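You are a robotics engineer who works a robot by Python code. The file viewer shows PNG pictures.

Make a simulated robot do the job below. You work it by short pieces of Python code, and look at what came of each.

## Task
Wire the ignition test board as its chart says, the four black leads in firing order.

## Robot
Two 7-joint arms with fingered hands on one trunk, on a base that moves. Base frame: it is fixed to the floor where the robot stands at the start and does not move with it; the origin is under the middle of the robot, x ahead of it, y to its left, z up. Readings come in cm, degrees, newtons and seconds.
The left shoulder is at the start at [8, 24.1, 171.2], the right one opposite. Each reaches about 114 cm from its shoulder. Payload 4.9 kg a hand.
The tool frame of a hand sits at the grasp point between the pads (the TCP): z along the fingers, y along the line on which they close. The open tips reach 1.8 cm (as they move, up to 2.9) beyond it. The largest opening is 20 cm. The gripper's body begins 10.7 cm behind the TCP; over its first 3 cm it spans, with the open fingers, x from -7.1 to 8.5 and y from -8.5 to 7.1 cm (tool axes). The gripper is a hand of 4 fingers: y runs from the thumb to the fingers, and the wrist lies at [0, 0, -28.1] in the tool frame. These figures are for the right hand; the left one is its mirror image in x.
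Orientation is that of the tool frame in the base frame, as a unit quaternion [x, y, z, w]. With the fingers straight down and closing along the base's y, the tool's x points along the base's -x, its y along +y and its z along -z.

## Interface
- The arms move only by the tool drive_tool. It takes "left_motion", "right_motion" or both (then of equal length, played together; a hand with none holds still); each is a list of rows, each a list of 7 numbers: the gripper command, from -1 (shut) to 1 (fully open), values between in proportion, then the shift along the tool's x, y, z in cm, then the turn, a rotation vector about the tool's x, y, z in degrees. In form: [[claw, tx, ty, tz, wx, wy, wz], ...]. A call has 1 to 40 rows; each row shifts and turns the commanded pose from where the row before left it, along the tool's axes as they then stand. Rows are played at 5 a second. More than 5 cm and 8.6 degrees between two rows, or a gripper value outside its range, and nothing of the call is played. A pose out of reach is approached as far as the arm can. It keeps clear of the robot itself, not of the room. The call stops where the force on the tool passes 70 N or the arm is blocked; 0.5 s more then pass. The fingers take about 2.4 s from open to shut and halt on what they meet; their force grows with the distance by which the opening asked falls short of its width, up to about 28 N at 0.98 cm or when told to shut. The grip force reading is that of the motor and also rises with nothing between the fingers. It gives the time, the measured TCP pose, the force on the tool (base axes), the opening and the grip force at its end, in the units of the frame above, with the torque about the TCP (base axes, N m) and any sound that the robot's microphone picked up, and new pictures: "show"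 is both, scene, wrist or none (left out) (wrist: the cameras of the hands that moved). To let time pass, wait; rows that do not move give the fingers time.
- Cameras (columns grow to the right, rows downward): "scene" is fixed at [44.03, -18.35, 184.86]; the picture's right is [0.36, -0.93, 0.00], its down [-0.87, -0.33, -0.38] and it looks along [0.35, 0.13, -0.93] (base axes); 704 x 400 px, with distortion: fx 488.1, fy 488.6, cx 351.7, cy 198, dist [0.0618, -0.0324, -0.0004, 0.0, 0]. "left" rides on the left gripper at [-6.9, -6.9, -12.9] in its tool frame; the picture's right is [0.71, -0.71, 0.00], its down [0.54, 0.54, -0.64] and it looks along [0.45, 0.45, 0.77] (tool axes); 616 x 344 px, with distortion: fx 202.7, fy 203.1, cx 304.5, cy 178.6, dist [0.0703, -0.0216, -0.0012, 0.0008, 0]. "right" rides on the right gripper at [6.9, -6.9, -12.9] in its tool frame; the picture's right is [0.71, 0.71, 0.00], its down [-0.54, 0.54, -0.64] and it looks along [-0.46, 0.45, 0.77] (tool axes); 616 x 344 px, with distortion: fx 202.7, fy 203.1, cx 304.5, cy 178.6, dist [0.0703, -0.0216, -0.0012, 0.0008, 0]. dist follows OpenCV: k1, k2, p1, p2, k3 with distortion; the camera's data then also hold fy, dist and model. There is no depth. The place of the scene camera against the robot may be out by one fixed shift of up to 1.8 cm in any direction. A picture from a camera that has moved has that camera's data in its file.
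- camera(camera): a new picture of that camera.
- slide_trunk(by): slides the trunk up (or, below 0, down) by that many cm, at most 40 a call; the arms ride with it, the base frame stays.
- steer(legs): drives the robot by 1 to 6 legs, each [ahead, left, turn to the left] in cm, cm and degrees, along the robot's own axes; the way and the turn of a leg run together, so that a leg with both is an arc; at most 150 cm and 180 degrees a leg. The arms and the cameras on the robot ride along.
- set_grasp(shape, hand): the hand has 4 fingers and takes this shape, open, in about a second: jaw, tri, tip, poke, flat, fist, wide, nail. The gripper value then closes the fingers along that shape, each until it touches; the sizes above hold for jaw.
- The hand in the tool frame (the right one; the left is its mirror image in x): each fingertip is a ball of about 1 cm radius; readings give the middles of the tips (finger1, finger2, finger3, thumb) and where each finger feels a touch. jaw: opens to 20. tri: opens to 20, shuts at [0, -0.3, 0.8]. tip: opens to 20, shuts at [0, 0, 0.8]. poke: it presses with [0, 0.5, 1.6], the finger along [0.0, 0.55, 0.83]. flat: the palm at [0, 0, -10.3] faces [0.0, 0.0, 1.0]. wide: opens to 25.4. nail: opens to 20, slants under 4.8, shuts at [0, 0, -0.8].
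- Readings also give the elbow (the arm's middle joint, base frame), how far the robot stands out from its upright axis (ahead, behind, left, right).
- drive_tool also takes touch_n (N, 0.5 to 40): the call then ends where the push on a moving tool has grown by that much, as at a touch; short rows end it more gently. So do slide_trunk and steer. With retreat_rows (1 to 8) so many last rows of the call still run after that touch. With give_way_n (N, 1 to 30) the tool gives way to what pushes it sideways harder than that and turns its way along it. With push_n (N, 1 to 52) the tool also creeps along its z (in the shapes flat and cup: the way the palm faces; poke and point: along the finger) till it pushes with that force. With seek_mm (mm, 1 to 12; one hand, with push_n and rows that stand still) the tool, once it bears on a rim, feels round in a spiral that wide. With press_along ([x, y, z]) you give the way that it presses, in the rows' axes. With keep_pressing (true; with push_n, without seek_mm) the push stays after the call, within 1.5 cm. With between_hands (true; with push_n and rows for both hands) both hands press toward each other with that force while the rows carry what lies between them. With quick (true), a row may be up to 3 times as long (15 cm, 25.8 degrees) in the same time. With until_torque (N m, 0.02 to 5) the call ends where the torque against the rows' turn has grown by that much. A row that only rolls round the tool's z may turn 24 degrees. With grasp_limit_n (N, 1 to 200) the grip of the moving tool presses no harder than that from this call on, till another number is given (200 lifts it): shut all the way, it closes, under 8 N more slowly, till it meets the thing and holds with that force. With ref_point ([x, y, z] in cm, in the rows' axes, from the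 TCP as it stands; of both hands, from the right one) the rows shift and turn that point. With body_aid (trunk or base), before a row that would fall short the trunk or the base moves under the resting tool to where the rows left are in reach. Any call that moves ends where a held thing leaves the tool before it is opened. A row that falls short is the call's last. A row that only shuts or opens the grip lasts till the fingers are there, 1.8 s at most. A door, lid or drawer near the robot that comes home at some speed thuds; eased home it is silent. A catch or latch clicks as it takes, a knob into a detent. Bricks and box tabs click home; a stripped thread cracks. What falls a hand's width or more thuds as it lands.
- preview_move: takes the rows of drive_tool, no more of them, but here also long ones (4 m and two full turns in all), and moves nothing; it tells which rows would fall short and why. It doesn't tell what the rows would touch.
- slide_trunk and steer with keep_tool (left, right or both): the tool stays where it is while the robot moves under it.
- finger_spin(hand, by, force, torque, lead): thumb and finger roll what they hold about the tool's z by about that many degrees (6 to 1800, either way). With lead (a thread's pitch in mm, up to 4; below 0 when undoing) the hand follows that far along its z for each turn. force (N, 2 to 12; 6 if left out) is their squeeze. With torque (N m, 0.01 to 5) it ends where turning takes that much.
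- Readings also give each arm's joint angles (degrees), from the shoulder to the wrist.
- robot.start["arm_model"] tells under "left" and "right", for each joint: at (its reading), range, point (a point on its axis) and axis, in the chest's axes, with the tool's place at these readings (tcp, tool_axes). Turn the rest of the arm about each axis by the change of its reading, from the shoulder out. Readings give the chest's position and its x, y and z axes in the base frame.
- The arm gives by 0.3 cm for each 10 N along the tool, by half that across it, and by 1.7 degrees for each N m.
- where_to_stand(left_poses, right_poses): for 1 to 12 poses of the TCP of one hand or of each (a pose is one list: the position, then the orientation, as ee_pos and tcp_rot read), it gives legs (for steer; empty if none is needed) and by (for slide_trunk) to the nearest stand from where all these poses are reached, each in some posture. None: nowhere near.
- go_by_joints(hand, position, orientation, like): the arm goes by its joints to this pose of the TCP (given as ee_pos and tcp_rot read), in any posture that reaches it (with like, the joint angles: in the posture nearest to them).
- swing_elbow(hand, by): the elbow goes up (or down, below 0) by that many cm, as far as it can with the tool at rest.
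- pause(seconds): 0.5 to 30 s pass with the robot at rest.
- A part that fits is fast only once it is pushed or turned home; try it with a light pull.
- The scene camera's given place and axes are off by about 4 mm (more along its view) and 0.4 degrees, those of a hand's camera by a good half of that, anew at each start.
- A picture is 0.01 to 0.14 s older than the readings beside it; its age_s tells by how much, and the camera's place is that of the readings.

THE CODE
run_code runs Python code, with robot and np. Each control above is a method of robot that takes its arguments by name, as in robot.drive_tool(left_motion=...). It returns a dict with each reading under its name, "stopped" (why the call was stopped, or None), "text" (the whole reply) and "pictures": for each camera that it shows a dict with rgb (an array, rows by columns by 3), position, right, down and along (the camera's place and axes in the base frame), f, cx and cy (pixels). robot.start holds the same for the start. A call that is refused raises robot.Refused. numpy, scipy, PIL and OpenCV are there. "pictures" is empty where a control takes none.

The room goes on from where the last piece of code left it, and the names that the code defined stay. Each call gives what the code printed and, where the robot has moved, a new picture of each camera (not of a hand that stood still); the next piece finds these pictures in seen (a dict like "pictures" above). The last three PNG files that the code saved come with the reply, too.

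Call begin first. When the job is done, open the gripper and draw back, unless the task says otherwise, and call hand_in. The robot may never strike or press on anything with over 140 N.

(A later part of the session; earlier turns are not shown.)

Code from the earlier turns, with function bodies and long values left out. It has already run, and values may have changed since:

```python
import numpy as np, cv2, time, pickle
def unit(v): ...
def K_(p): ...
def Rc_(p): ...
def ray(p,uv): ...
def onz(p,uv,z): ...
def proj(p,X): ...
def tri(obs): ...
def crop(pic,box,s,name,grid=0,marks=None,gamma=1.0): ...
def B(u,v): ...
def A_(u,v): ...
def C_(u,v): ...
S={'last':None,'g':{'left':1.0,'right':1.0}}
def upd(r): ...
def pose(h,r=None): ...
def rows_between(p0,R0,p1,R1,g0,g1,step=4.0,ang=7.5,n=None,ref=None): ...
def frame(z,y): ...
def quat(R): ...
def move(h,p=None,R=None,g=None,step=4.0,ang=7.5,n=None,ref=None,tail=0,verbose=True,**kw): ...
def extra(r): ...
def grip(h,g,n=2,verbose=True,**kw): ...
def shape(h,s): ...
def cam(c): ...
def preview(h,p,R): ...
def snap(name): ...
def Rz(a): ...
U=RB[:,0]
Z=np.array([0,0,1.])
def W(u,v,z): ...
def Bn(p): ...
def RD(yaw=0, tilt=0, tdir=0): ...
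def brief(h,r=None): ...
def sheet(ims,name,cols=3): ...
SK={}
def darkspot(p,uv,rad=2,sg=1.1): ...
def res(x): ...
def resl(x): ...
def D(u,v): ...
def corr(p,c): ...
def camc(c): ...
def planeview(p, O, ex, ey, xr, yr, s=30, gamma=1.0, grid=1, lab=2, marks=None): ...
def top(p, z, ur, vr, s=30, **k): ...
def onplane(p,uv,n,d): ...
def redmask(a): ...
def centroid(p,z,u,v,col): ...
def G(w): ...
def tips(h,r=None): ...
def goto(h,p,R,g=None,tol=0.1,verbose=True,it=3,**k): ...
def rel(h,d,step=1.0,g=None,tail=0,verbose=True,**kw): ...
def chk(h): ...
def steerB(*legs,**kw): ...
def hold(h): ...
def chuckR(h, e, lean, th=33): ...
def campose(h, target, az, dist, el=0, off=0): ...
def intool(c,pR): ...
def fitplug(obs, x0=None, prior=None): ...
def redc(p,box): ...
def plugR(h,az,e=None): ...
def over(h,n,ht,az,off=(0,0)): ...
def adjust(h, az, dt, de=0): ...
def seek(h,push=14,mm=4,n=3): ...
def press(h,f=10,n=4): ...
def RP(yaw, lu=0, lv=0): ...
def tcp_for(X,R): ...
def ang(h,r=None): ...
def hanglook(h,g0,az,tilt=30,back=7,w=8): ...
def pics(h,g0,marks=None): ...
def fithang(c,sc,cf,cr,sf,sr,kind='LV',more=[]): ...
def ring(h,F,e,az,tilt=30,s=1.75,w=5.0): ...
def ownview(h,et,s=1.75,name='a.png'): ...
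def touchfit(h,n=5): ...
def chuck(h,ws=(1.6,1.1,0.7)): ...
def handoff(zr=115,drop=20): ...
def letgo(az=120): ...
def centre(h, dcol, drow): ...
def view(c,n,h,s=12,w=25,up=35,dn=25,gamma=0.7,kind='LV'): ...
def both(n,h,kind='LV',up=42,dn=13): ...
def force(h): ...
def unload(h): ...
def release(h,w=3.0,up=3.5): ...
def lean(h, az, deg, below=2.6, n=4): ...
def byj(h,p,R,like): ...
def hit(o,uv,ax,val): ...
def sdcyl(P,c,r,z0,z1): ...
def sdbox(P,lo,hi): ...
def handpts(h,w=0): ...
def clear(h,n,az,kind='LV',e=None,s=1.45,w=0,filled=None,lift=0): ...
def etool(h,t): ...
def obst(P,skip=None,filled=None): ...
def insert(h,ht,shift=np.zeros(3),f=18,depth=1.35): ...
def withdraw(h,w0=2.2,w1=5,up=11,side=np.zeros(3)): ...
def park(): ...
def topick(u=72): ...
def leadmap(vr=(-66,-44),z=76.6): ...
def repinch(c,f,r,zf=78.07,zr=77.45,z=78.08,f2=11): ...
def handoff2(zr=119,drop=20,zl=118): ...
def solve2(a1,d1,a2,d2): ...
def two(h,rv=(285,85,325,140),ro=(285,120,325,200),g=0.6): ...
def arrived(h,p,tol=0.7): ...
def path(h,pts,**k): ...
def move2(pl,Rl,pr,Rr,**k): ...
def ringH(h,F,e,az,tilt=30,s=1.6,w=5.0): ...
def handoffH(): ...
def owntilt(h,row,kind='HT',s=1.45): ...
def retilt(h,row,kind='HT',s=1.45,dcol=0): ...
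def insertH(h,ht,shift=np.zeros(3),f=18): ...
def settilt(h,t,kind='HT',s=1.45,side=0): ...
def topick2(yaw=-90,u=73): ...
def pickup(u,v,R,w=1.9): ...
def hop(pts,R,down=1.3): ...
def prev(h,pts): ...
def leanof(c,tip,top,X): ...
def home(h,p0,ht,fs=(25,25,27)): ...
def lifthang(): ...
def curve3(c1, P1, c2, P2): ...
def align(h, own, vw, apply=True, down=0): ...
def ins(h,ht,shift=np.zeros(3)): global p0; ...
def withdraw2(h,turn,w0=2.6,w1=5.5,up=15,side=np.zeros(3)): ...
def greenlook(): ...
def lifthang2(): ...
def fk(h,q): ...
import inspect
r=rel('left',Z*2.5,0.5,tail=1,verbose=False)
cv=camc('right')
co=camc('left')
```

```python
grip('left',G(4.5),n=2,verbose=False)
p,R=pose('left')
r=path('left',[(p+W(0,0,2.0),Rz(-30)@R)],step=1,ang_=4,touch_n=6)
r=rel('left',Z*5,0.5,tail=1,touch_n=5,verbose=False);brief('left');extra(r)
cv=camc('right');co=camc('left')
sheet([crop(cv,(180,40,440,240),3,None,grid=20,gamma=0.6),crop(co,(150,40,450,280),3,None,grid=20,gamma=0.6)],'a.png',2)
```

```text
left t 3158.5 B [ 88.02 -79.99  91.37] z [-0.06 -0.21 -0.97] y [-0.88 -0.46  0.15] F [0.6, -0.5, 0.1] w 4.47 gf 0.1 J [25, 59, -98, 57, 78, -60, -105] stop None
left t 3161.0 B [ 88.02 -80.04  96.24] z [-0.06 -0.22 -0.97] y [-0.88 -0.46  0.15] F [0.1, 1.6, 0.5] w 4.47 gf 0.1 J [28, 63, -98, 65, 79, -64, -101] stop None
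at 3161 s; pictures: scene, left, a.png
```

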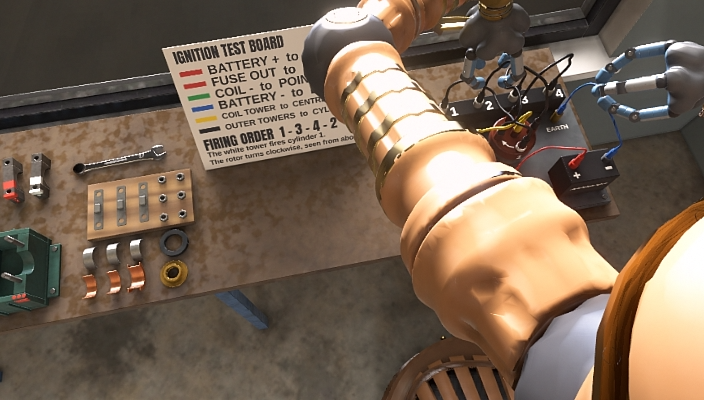

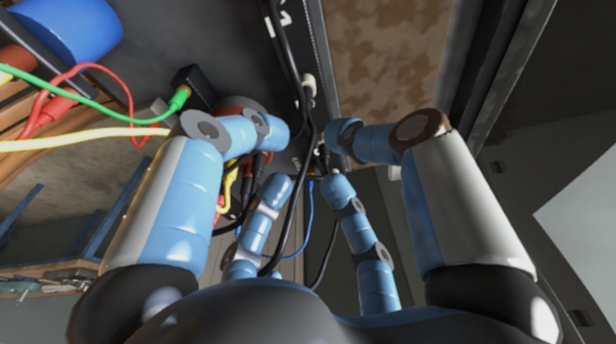

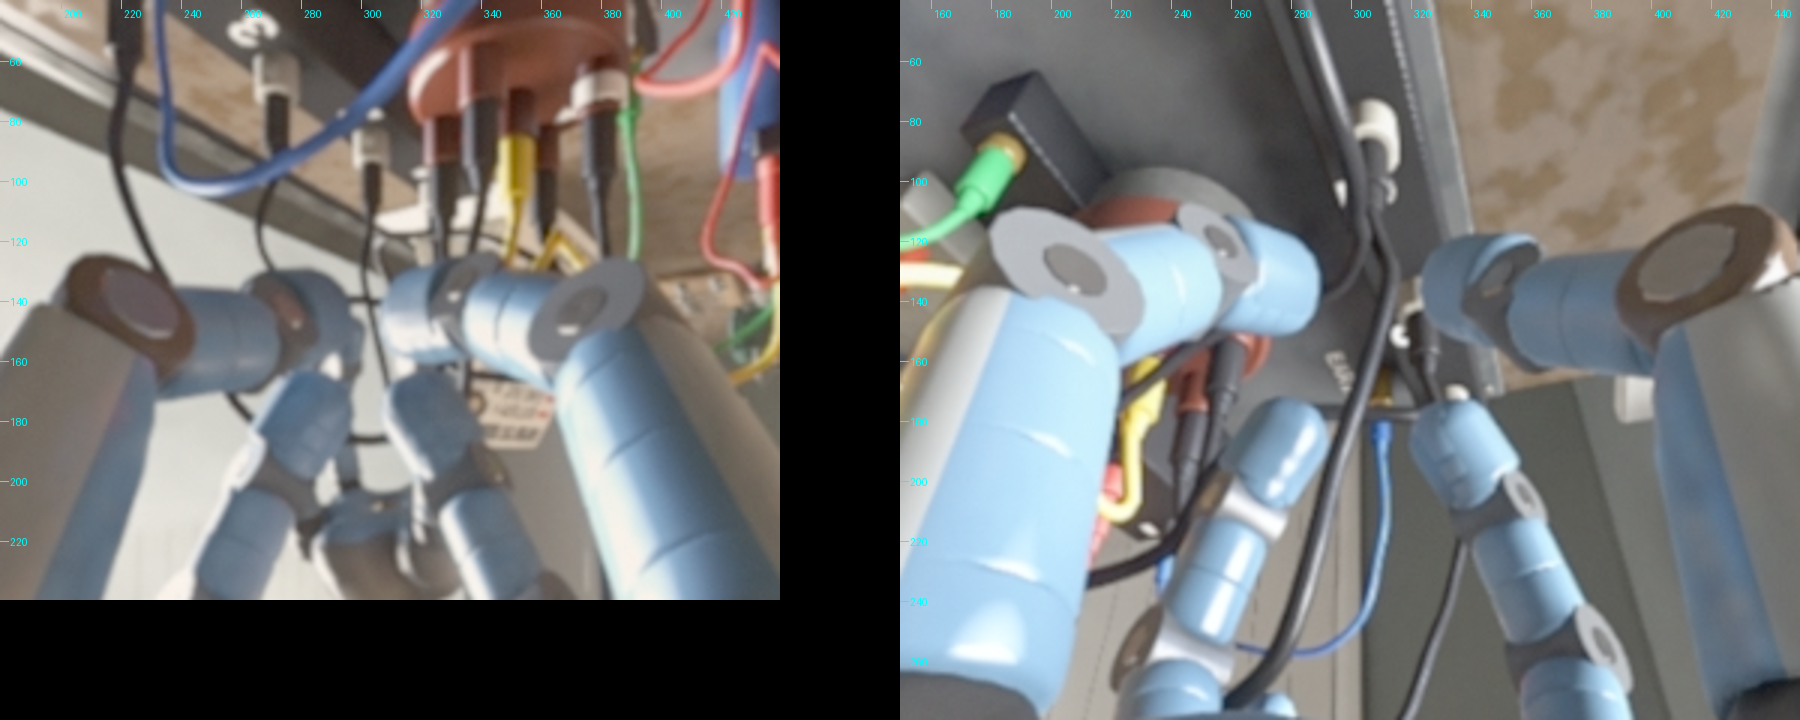

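```python
p,R=pose('left')
r=path('left',[(p+W(0,0,2.0),Rz(-20)@R)],step=1,ang_=4,touch_n=5)
r=rel('left',Z*4,0.5,tail=1,touch_n=4,verbose=False);brief('left');extra(r)
cv=camc('right');co=camc('left')
sheet([crop(cv,(180,40,440,280),3,None,grid=20,gamma=0.6),crop(co,(150,40,450,280),3,None,grid=20,gamma=0.6)],'a.png',2)
```

```text
left t 3162.4 B [ 88.04 -80.05  98.41] z [-0.13 -0.18 -0.97] y [-0.98 -0.13  0.16] F [0.7, 0.1, -0.3] w 4.47 gf 0.1 J [26, 65, -97, 62, 84, -68, -123] stop None
left t 3164.4 B [ 88.1  -80.01 102.52] z [-0.13 -0.18 -0.98] y [-0.98 -0.13  0.15] F [-0.5, -0.3, -0.6] w 4.5 gf 0.1 J [28, 68, -97, 67, 85, -70, -120] stop None
at 3164 s; pictures: scene, left, a.png
```

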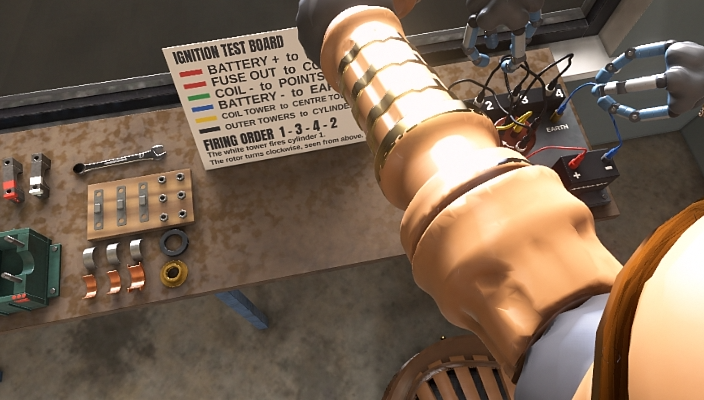

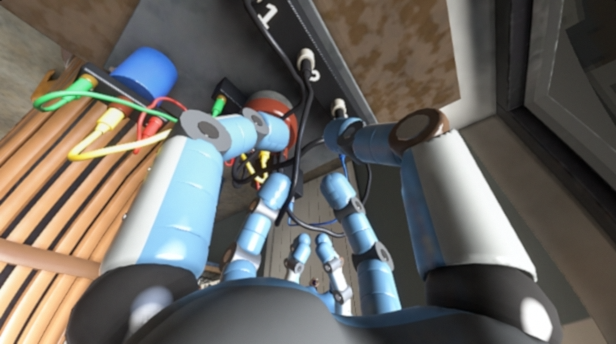

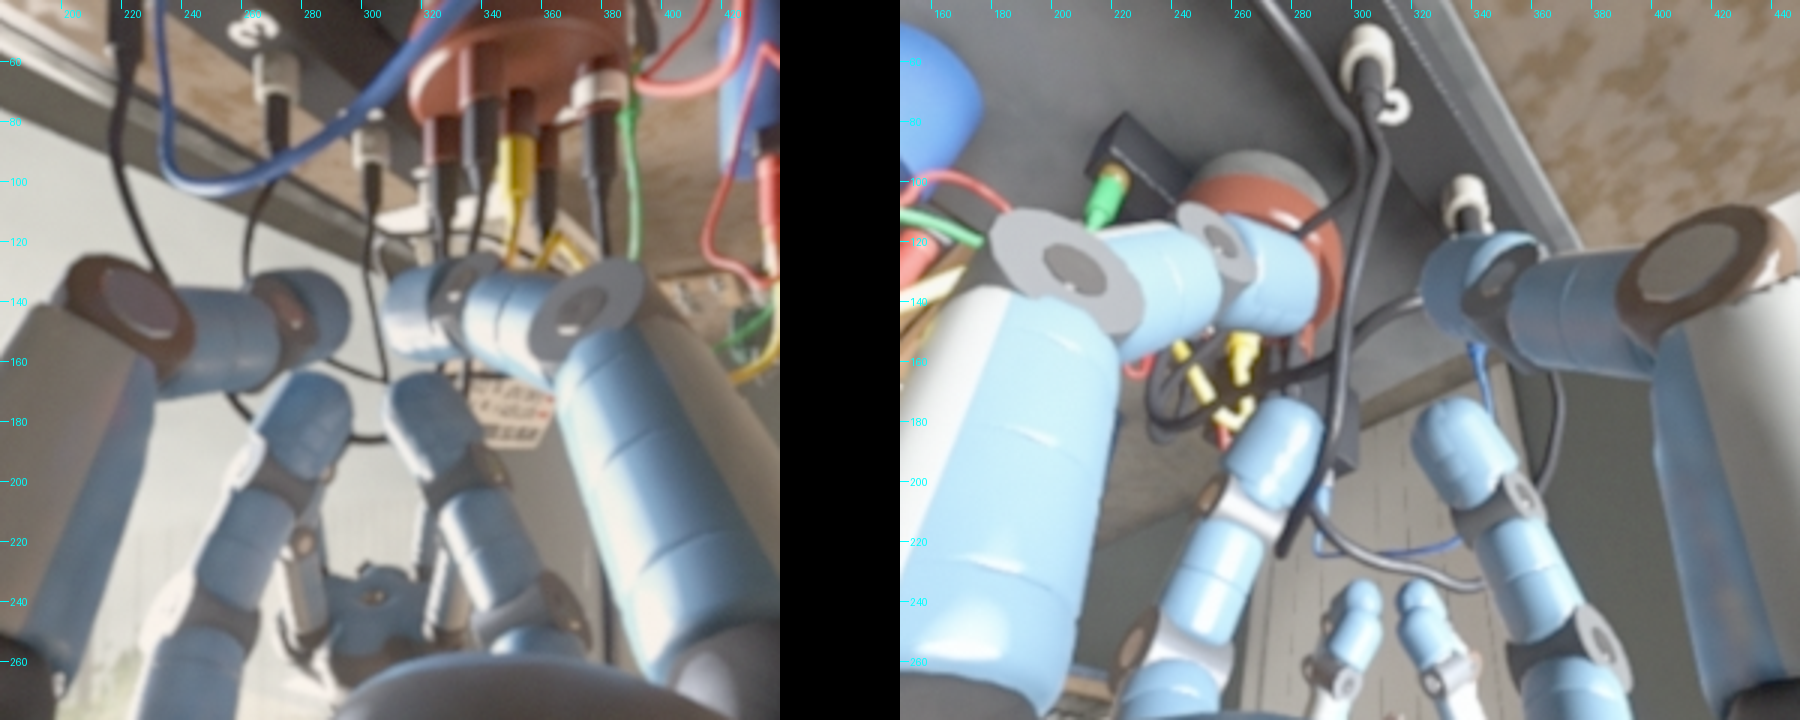

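```python
r=rel('left',Z*11,0.5,tail=1,touch_n=4,verbose=False);brief('left');extra(r)
cv=camc('right');co=camc('left')
sheet([crop(cv,(180,40,440,280),3,None,grid=20,gamma=0.6),crop(co,(170,0,430,240),3,None,grid=20,gamma=0.6)],'a.png',2)
```

```text
left t 3169.3 B [ 87.95 -79.94 113.45] z [-0.13 -0.18 -0.97] y [-0.98 -0.13  0.16] F [0.0, 0.2, 0.8] w 4.44 gf 0.0 J [31, 75, -94, 76, 88, -77, -114] stop None
at 3169 s; pictures: scene, left, a.png
```

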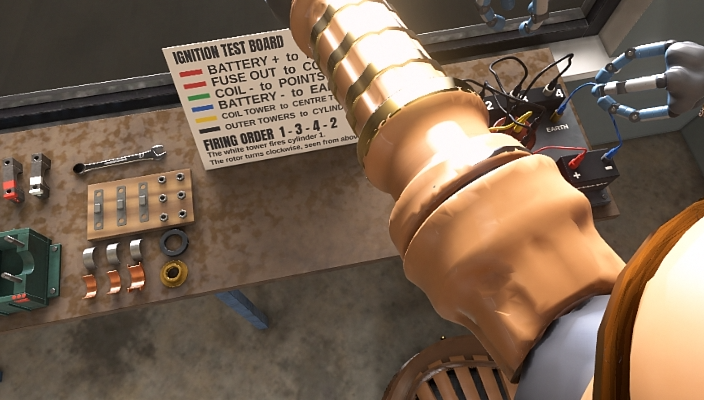

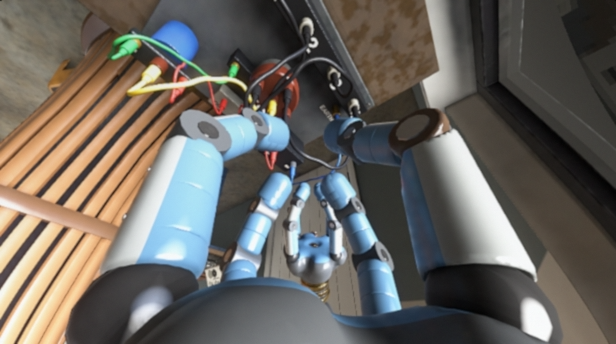

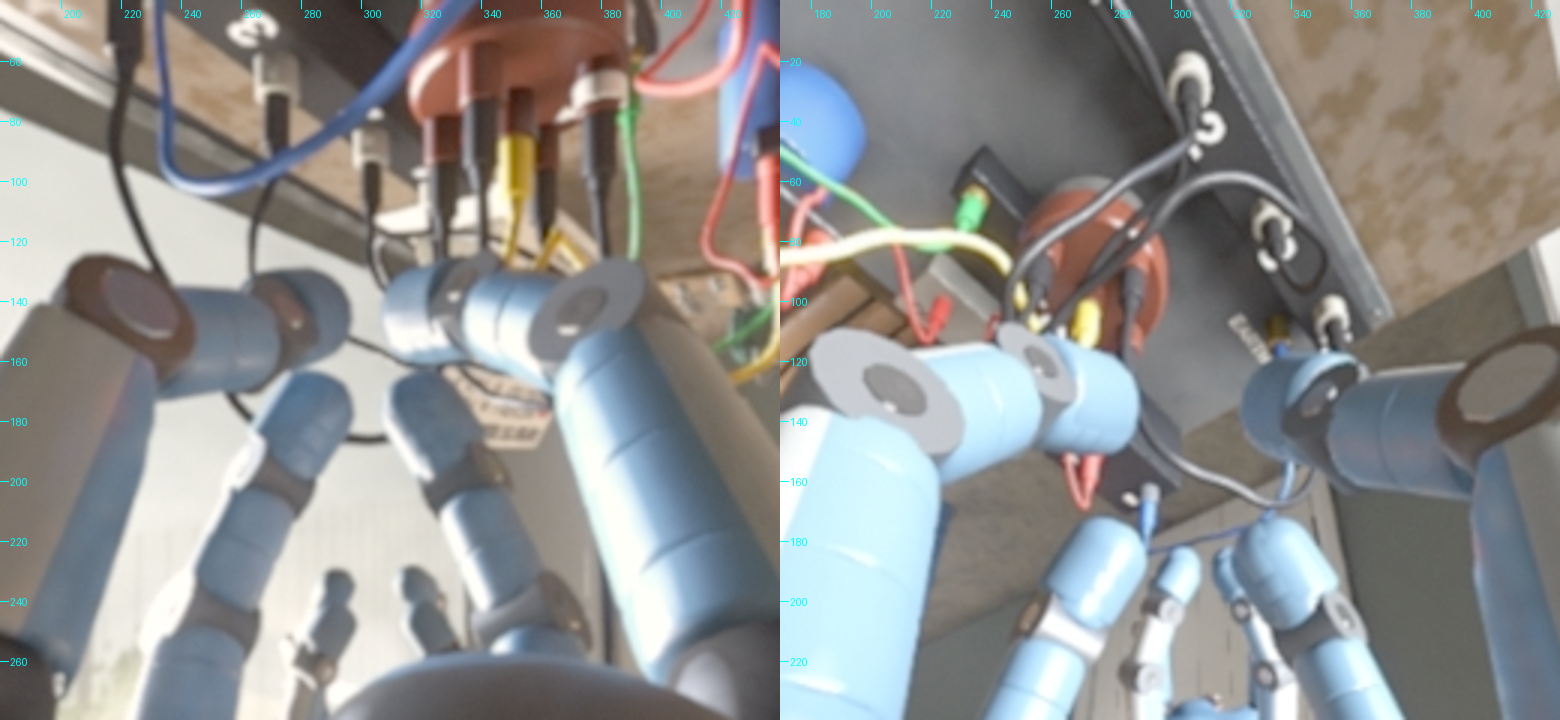

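```python
r=rel('right',W(-1.5,-2.5,10),0.6,tail=1,touch_n=4,verbose=False);brief('right');extra(r)
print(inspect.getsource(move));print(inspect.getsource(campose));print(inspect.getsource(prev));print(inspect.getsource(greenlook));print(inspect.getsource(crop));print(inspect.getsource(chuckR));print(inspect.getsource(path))
```

```text
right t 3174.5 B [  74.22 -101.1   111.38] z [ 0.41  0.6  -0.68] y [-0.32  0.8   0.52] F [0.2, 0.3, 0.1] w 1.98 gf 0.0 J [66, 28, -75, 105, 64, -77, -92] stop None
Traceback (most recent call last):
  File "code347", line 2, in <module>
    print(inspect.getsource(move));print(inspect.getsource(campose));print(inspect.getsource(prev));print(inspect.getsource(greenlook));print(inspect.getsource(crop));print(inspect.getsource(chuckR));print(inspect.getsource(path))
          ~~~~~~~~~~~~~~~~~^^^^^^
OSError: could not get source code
at 3175 s; pictures: scene, right
```

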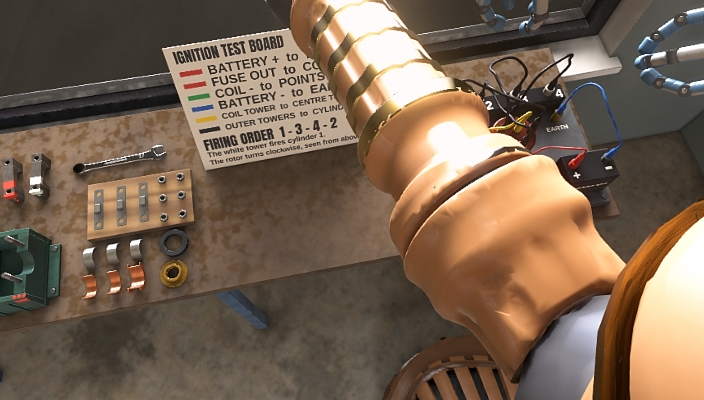

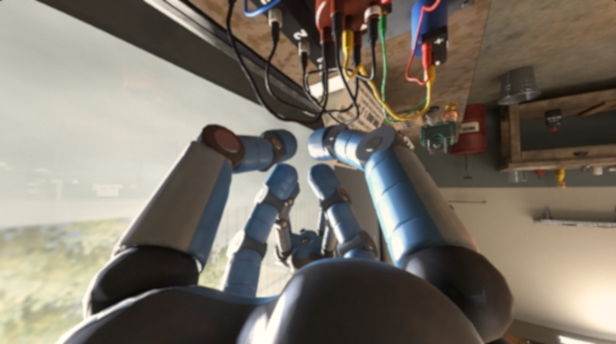

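```python
R1=chuckR('left',Z,Rz(95)@U,25)
pts=[(W(80,-72,116),chuckR('left',Z,Rz(75)@U,15)),(W(66,-50,116),R1)]
prev('left',pts)
for az,dist,el,off in [(100,24,30,25),(120,26,30,28),(140,26,30,28),(90,30,30,28)]:
    p,R=campose('left',W(68,-70,89),az,dist,el,off);print(az,Bn(p),Bn(p+R@np.array([-6.9,-6.9,-12.9])))
```

```text
left 6 every row is in reach
left fingertips at the last pose, as now bent (base frame): [[79.6, -7.9, 114.2], [82.0, -11.3, 116.2], [85.6, -8.5, 116.2], [83.2, -5.2, 114.2]]
100 [ 67.17 -65.31  98.78] [ 64.39 -49.53 101.  ]
120 [ 64.8  -64.46 100.62] [ 56.74 -50.5  102.  ]
140 [ 63.1  -65.89 100.62] [ 50.75 -55.53 102.  ]
90 [ 68.   -60.14 102.62] [ 68.   -44.02 104.  ]
at 3175 s; pictures: scene
```

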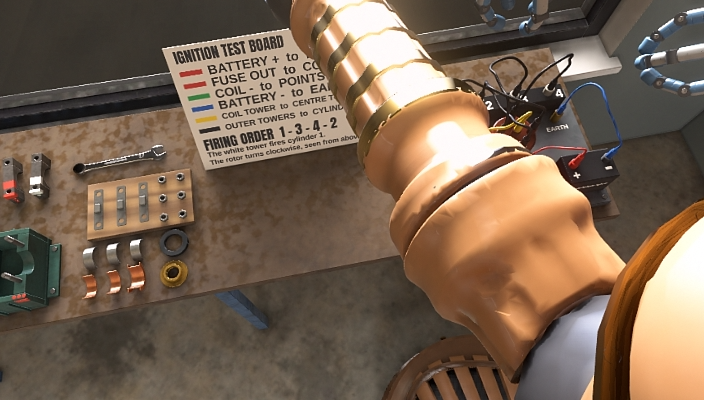

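```python
r=path('left',pts,step=2.5,ang_=5)
sc=camc('scene');crop(sc,(420,40,640,230),6,'a.png',gamma=0.7);
```

```text
left t 3179.0 B [ 66.04 -49.86 115.89] z [ 0.03 -0.42 -0.91] y [-0.65 -0.7   0.3 ] F [-0.7, 0.2, -0.2] w 4.44 gf 0.0 J [94, 72, -106, 126, 82, -68, -86] stop None
at 3179 s; pictures: scene, left, a.png
```

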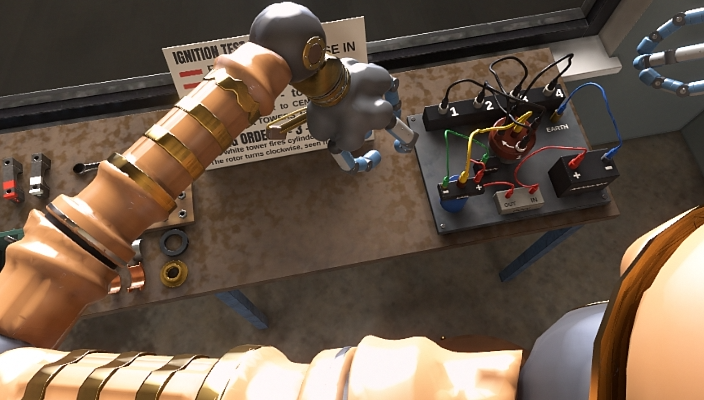

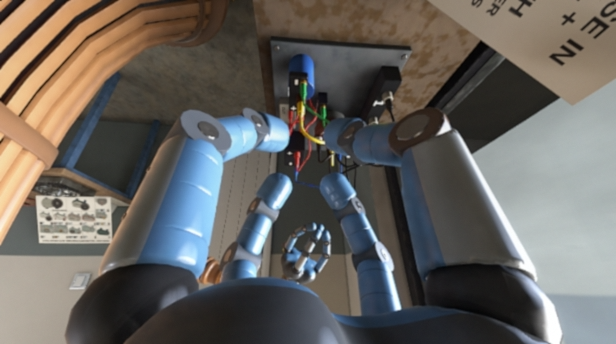

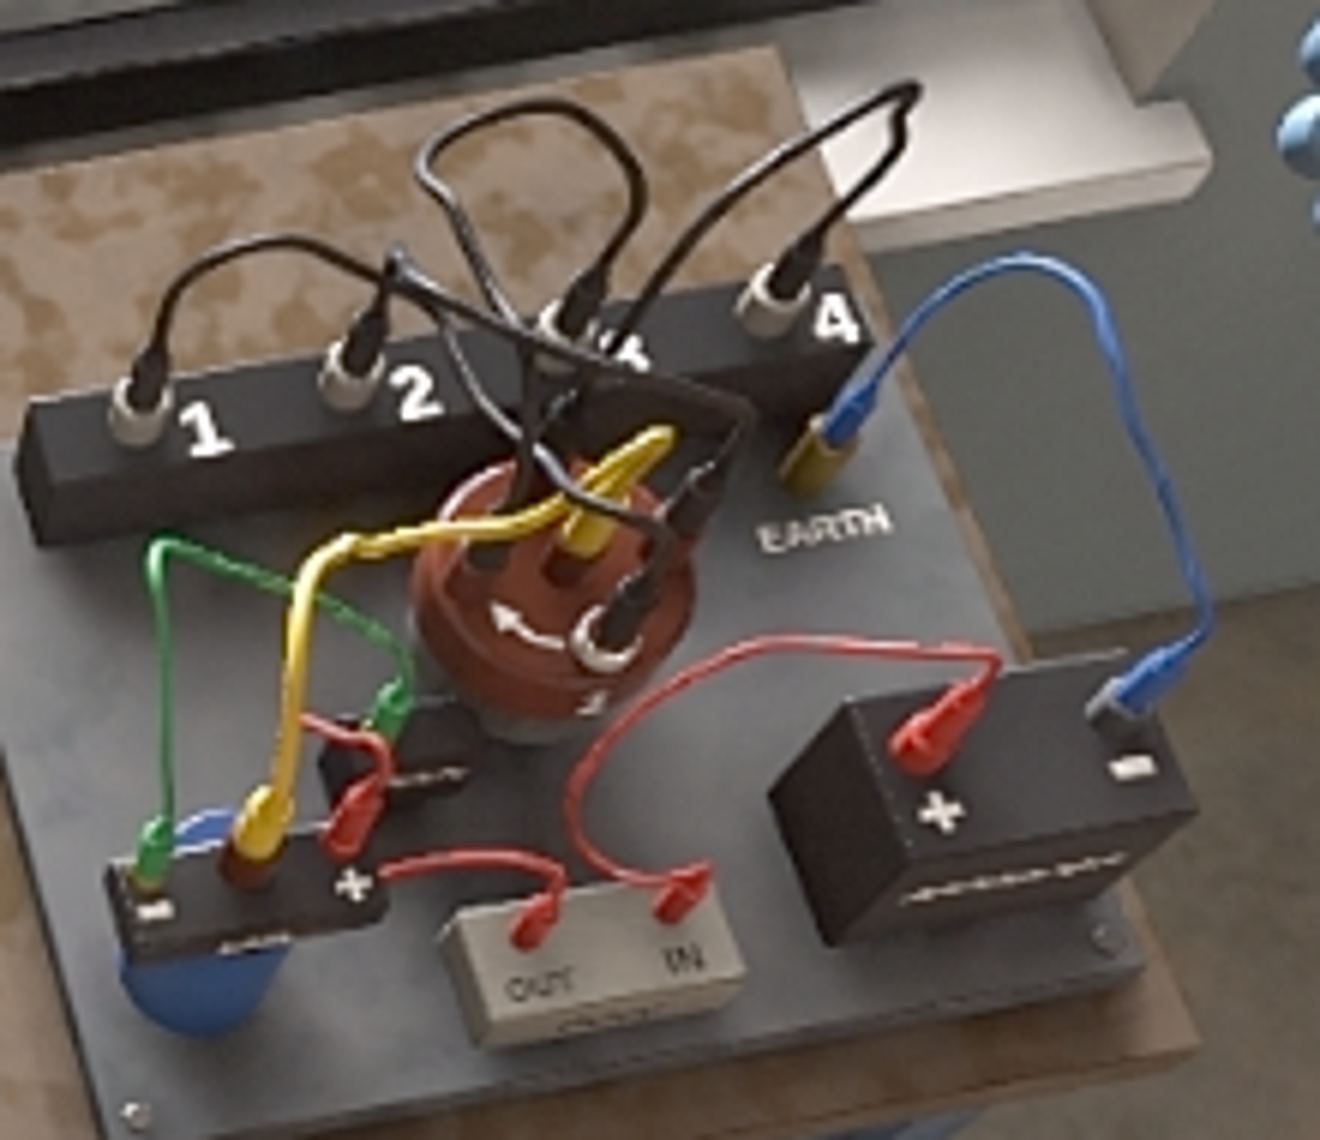

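```python
for az,dist,el,off in [(130,28,15,28),(140,28,15,28),(150,28,15,28)]:
    p,R=campose('left',W(68,-70,89),az,dist,el,off);print(az,Bn(p),Bn(p+R@np.array([-6.9,-6.9,-12.9])))
p,R=campose('left',W(68,-70,89),135,28,15,28)
pm=p+Z*12
prev('left',[(pm,R),(p,R)]);
```

```text
130 [ 60.85 -61.48  99.08] [ 50.62 -49.28  96.25]
140 [ 59.48 -62.85  99.08] [ 47.28 -52.62  96.25]
150 [ 58.37 -64.44  99.08] [ 44.58 -56.48  96.25]
left 6 left hand would fall short: row 4, 5, 6 (row 4: joint 1, 3 at its end (1 is at the shoulder); short by 0.7 cm and 3.0 degrees; another posture of the arm reaches the last pose; with body_aid the robot looks for a place from which the rows are in reach)
left fingertips at the last pose, as now bent (base frame): [[83.1, -23.6, 96.7], [85.1, -24.1, 100.8], [86.1, -19.7, 100.8], [84.1, -19.2, 96.7]]
at 3179 s; pictures: scene
```

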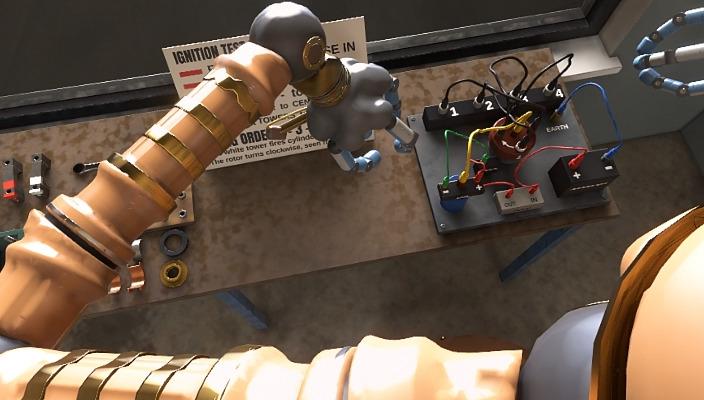

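```python
p,R=campose('left',W(68,-70,89),108,28,15,28);print(Bn(p))
pm=p+Z*12+W(0,5,0)
prev('left',[(pm,R),(p,R)]);
```

```text
[ 64.56 -59.42  99.08]
left 5 every row is in reach
left fingertips at the last pose, as now bent (base frame): [[84.5, -18.3, 96.7], [86.1, -19.7, 100.8], [89.0, -16.3, 100.8], [87.5, -14.9, 96.7]]
at 3179 s; pictures: scene
```

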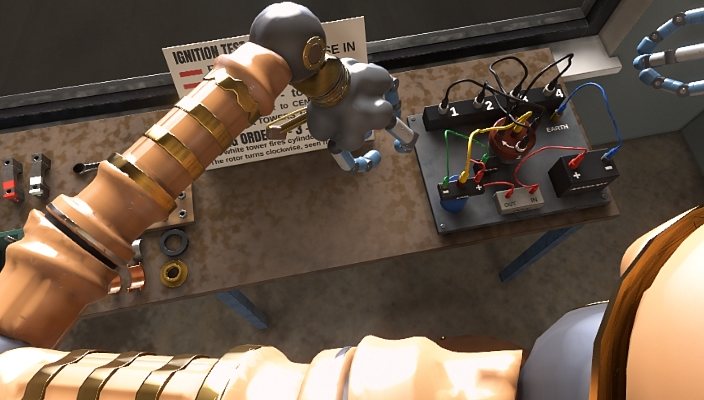

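```python
r=path('left',[(pm,R)],step=2.5,ang_=5)
r=path('left',[(p+W(0,1,0),R)],step=1,ang_=4,touch_n=5)
co=camc('left')
def around(c,n,rad=22,dz=1.5):
    a=proj(c,W(*SK[n][:2],SK[n][2]+dz) if np.linalg.norm(np.array(SK[n])[:2]-np.array([75,-85]))<30 else np.array(SK[n])+Z*dz).ravel();return a
print(SK['C-'])
from PIL import Image
im=Image.fromarray(co['rgb']).rotate(180).crop((196,164,426,344)).resize((230*6,180*6),Image.BICUBIC)
im=Image.fromarray((255*(np.asarray(im)/255.)**0.65).astype(np.uint8));im.save('a.png')
```

```text
left t 3181.2 B [ 64.55 -54.42 111.08] z [ 0.27 -0.85 -0.45] y [-0.57 -0.52  0.63] F [-0.2, -1.5, 1.0] w 4.45 gf 0.0 J [107, 69, -127, 117, 124, -32, -131] stop None
left t 3186.7 B [ 64.71 -58.48  99.26] z [ 0.27 -0.85 -0.45] y [-0.58 -0.52  0.63] F [-0.3, -0.2, -0.1] w 4.45 gf 0.1 J [104, 57, -133, 104, 121, -31, -140] stop None
[ 91.51 -20.86  88.81]
at 3187 s; pictures: scene, left, a.png
```

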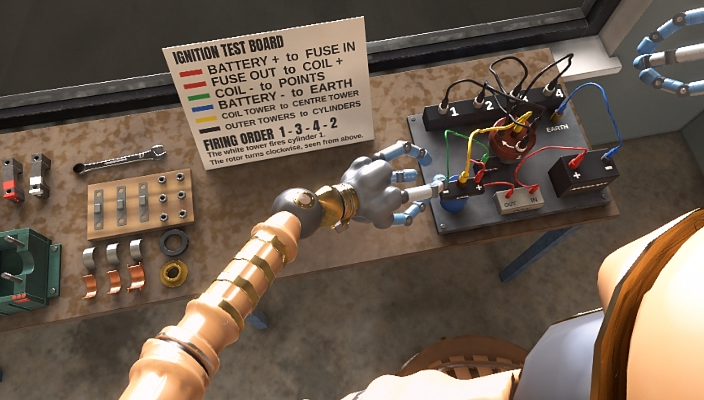

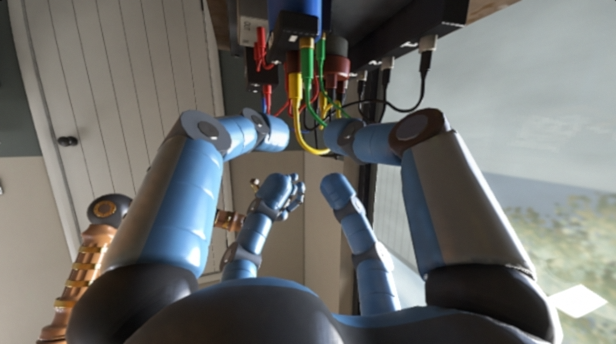

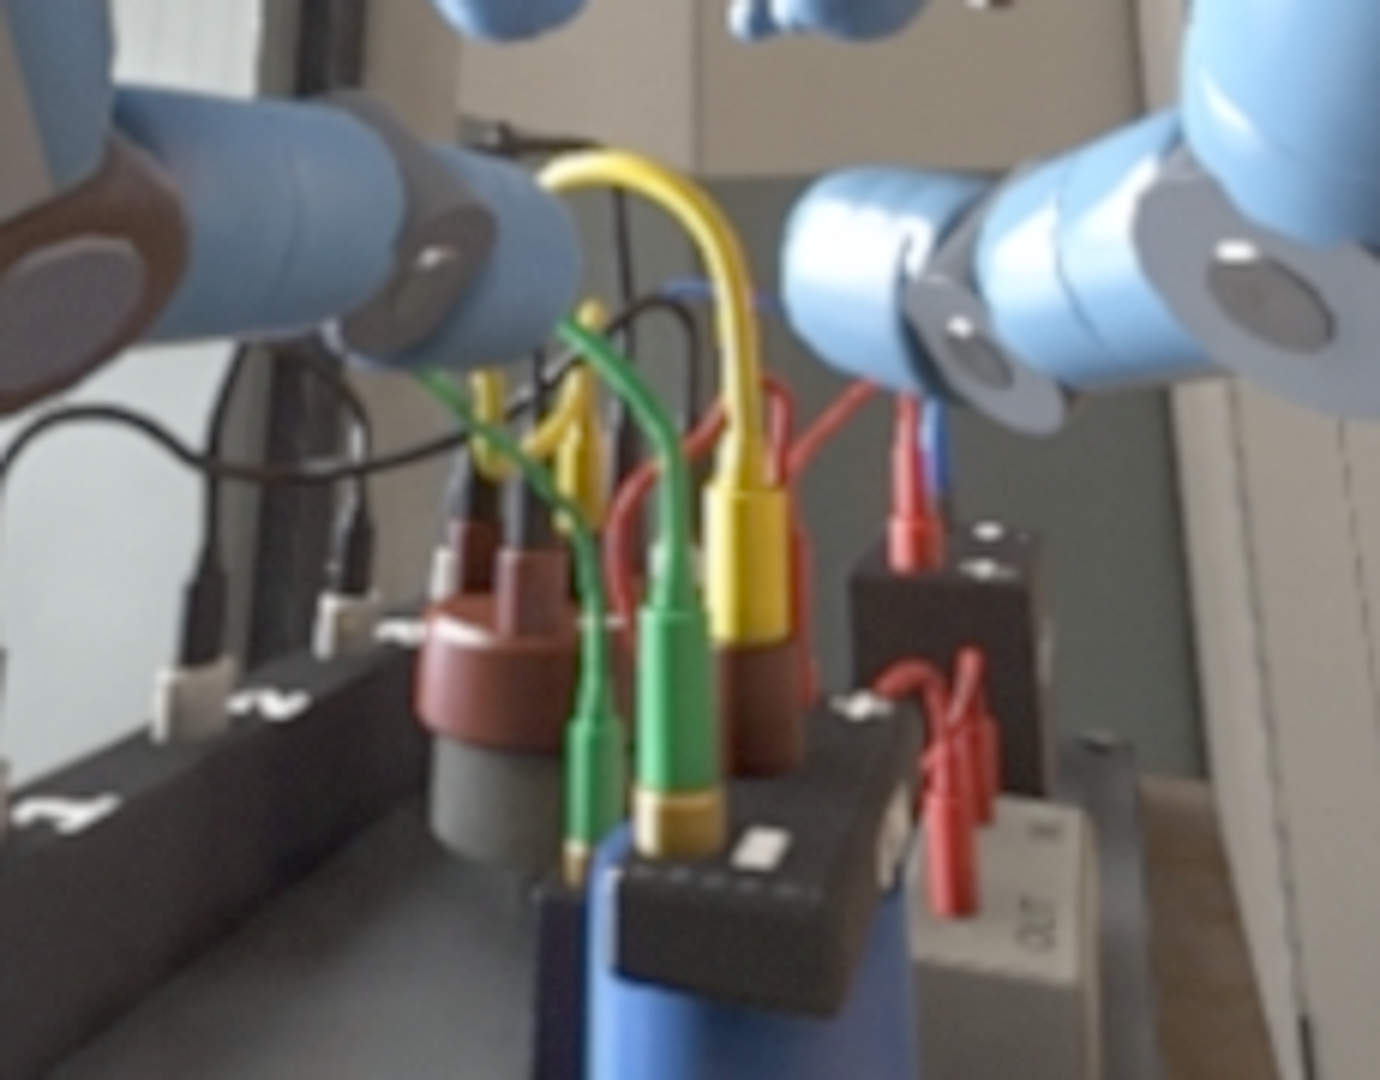

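```python
r=rel('left',W(-1,12,8),1.5,tail=1,verbose=False);brief('left')
for tgt,az,dist,el,off in [(W(68,-86,86),-165,32,18,28),(W(70,-90,86),-140,34,18,28),(W(80,-98,85),-95,30,15,28)]:
    p,R=campose('right',tgt,az,dist,el,off);print(az,Bn(p),Bn(p+R@np.array([6.9,-6.9,-12.9])),Bn(p+R@np.array([0,0,-28])))
print(Bn(pose('right')[0]),S.keys())
```

```text
left t 3189.1 B [ 63.57 -46.38 107.13] z [ 0.27 -0.85 -0.46] y [-0.57 -0.53  0.63] F [-0.1, 0.1, -0.4] w 4.45 gf 0.0 J [106, 73, -131, 107, 142, -37, -152] stop None
-165 [ 54.11 -89.72  97.89] [ 38.6  -93.88  95.89] [ 30.68 -96.   111.89]
-140 [  57.52 -100.47   98.51] [  45.23 -110.79   96.51] [  38.95 -116.05  112.51]
-95 [  78.86 -111.     95.6 ] [  77.47 -126.87   92.76] [  76.69 -135.86  108.31]
[  74.2  -100.87  111.34] dict_keys(['last', 'g'])
at 3189 s; pictures: scene, left
```

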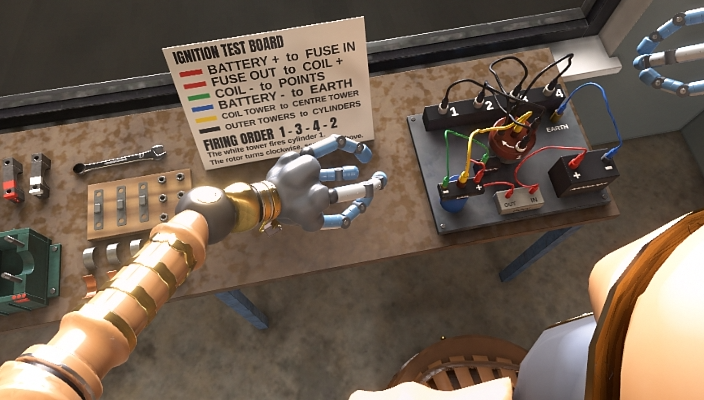

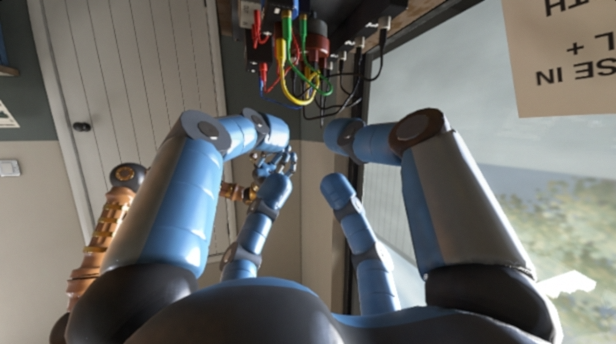

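```python
p,R=campose('right',W(70,-90,86),-135,34,18,28);print(Bn(p))
pts=[(W(60,-102,111),R),(p,R)]
prev('right',pts);print(S['last'].get('right_elbow'), Bn(np.array(S['last'].get('right_elbow'))))
```

```text
[  58.48 -101.52   98.51]
right 4 every row is in reach
right fingertips at the last pose, as now bent (base frame): [[101.8, -55.6, 96.9], [102.1, -54.3, 99.3], [104.9, -54.9, 99.3], [104.6, -56.3, 96.9]]
[81.95, -90.42, 120.2] [  22.42 -119.95  120.2 ]
at 3189 s; pictures: scene
```

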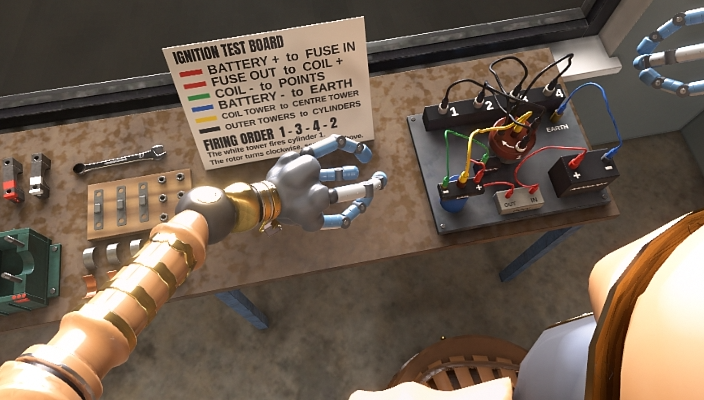

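```python
r=path('right',[pts[0]],step=1.5,ang_=4,touch_n=8)
r=path('right',[pts[1]],step=1,ang_=4,touch_n=6)
def up180(c,box,s,name='a.png',g=0.65):
    im=Image.fromarray(c['rgb']).crop(box).rotate(180);im=im.resize((im.width*s,im.height*s),Image.BICUBIC)
    im=Image.fromarray((255*(np.asarray(im)/255.)**g).astype(np.uint8));im.save(name)
cv=camc('right');up180(cv,(200,0,420,130),7)
```

```text
right t 3196.1 B [  60.02 -102.17  110.92] z [ 0.61  0.61 -0.5 ] y [-0.25  0.75  0.61] F [0.7, -0.1, -0.1] w 1.98 gf 0.1 J [106, 46, -121, 122, 77, -44, -92] stop None
right t 3201.5 B [  58.47 -101.46   98.4 ] z [ 0.61  0.61 -0.5 ] y [-0.25  0.75  0.61] F [0.1, -0.3, -0.4] w 1.98 gf 0.1 J [96, 52, -133, 107, 95, -22, -112] stop None
at 3202 s; pictures: scene, right, a.png
```

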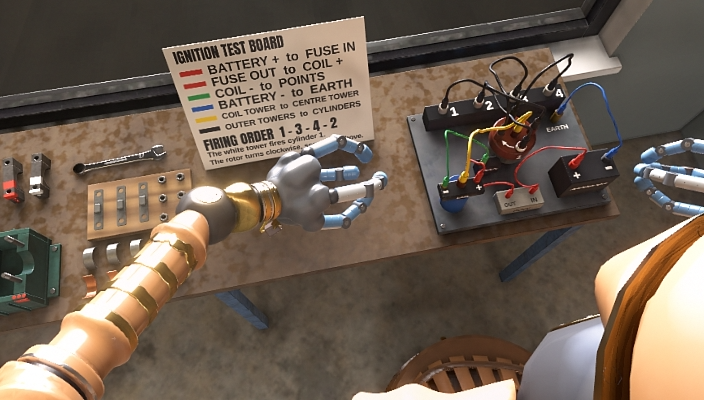

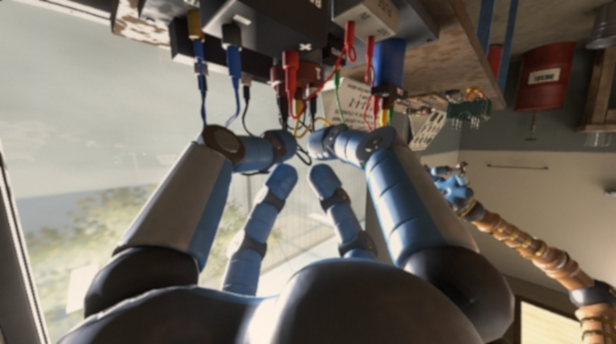

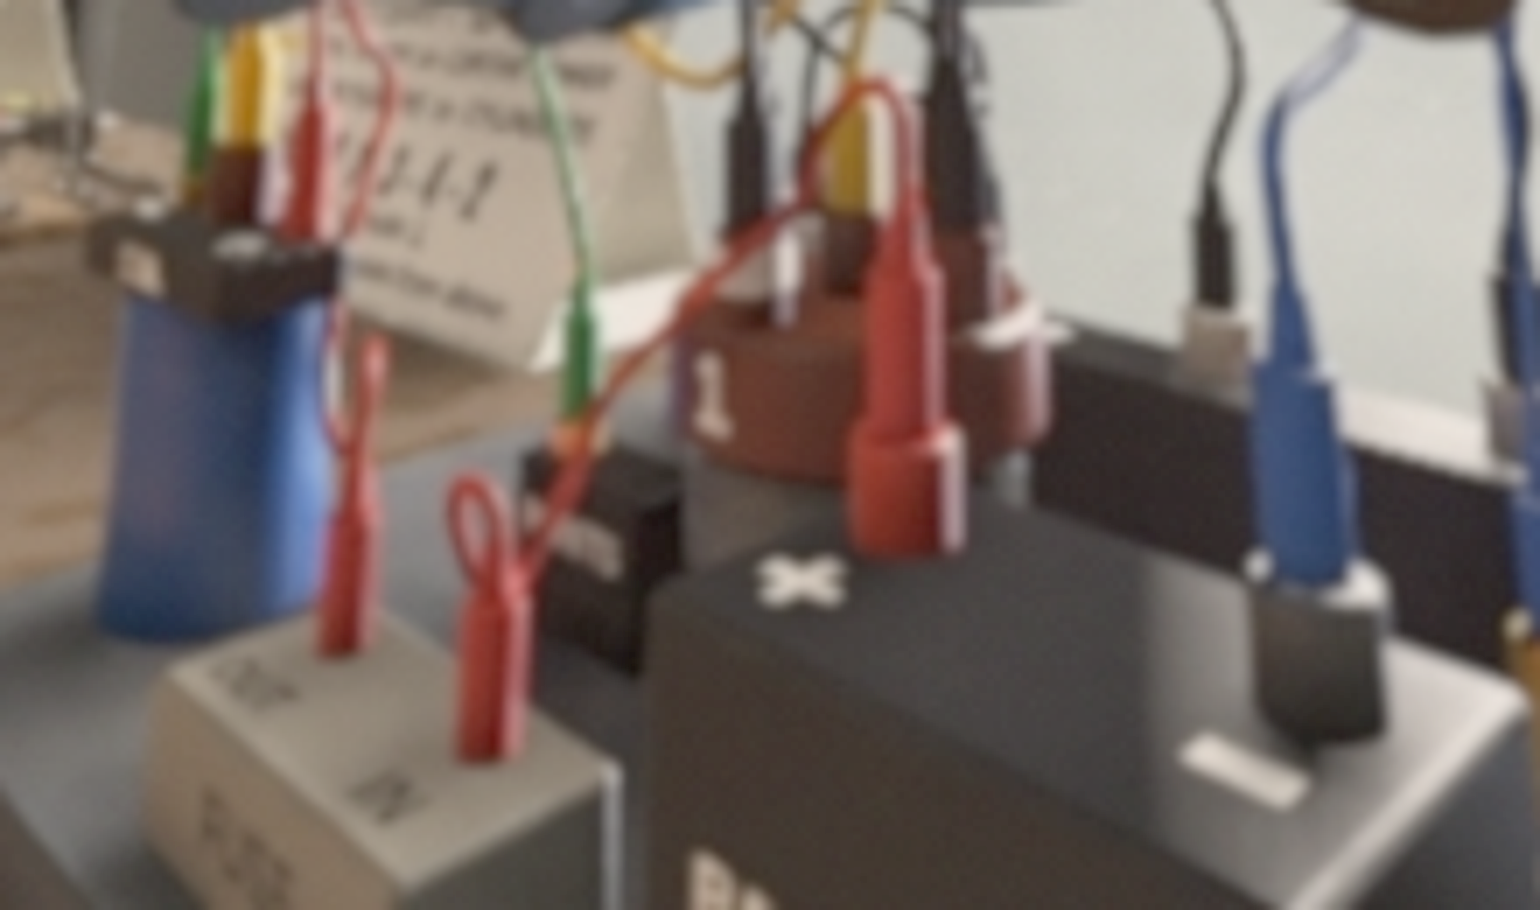

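```python
up180(cv,(165,0,275,130),8,'a.png')
r=rel('right',W(-1,-1,15),1.5,tail=1,touch_n=8,verbose=False);brief('right')
sc=camc('scene');s0=robot.start['pictures']['scene']
print(np.round(s0['position'],1),np.round(sc['position'],1),np.round(s0['along'],2),np.round(sc['along'],2))
Image.fromarray(np.vstack([s0['rgb'],sc['rgb']])).resize((1408,1600),Image.BICUBIC).save('b.png')
```

```text
right t 3208.0 B [  57.54 -102.54  113.46] z [ 0.61  0.61 -0.5 ] y [-0.25  0.75  0.61] F [-1.1, 0.4, -0.6] w 1.98 gf 0.1 J [96, 65, -126, 127, 81, -23, -83] stop None
[ 44.  -18.4 184.9] [ 44.7 -17.9 183.8] [ 0.35  0.13 -0.93] [ 0.36  0.14 -0.92]
at 3208 s; pictures: scene, right, a.png, b.png
```

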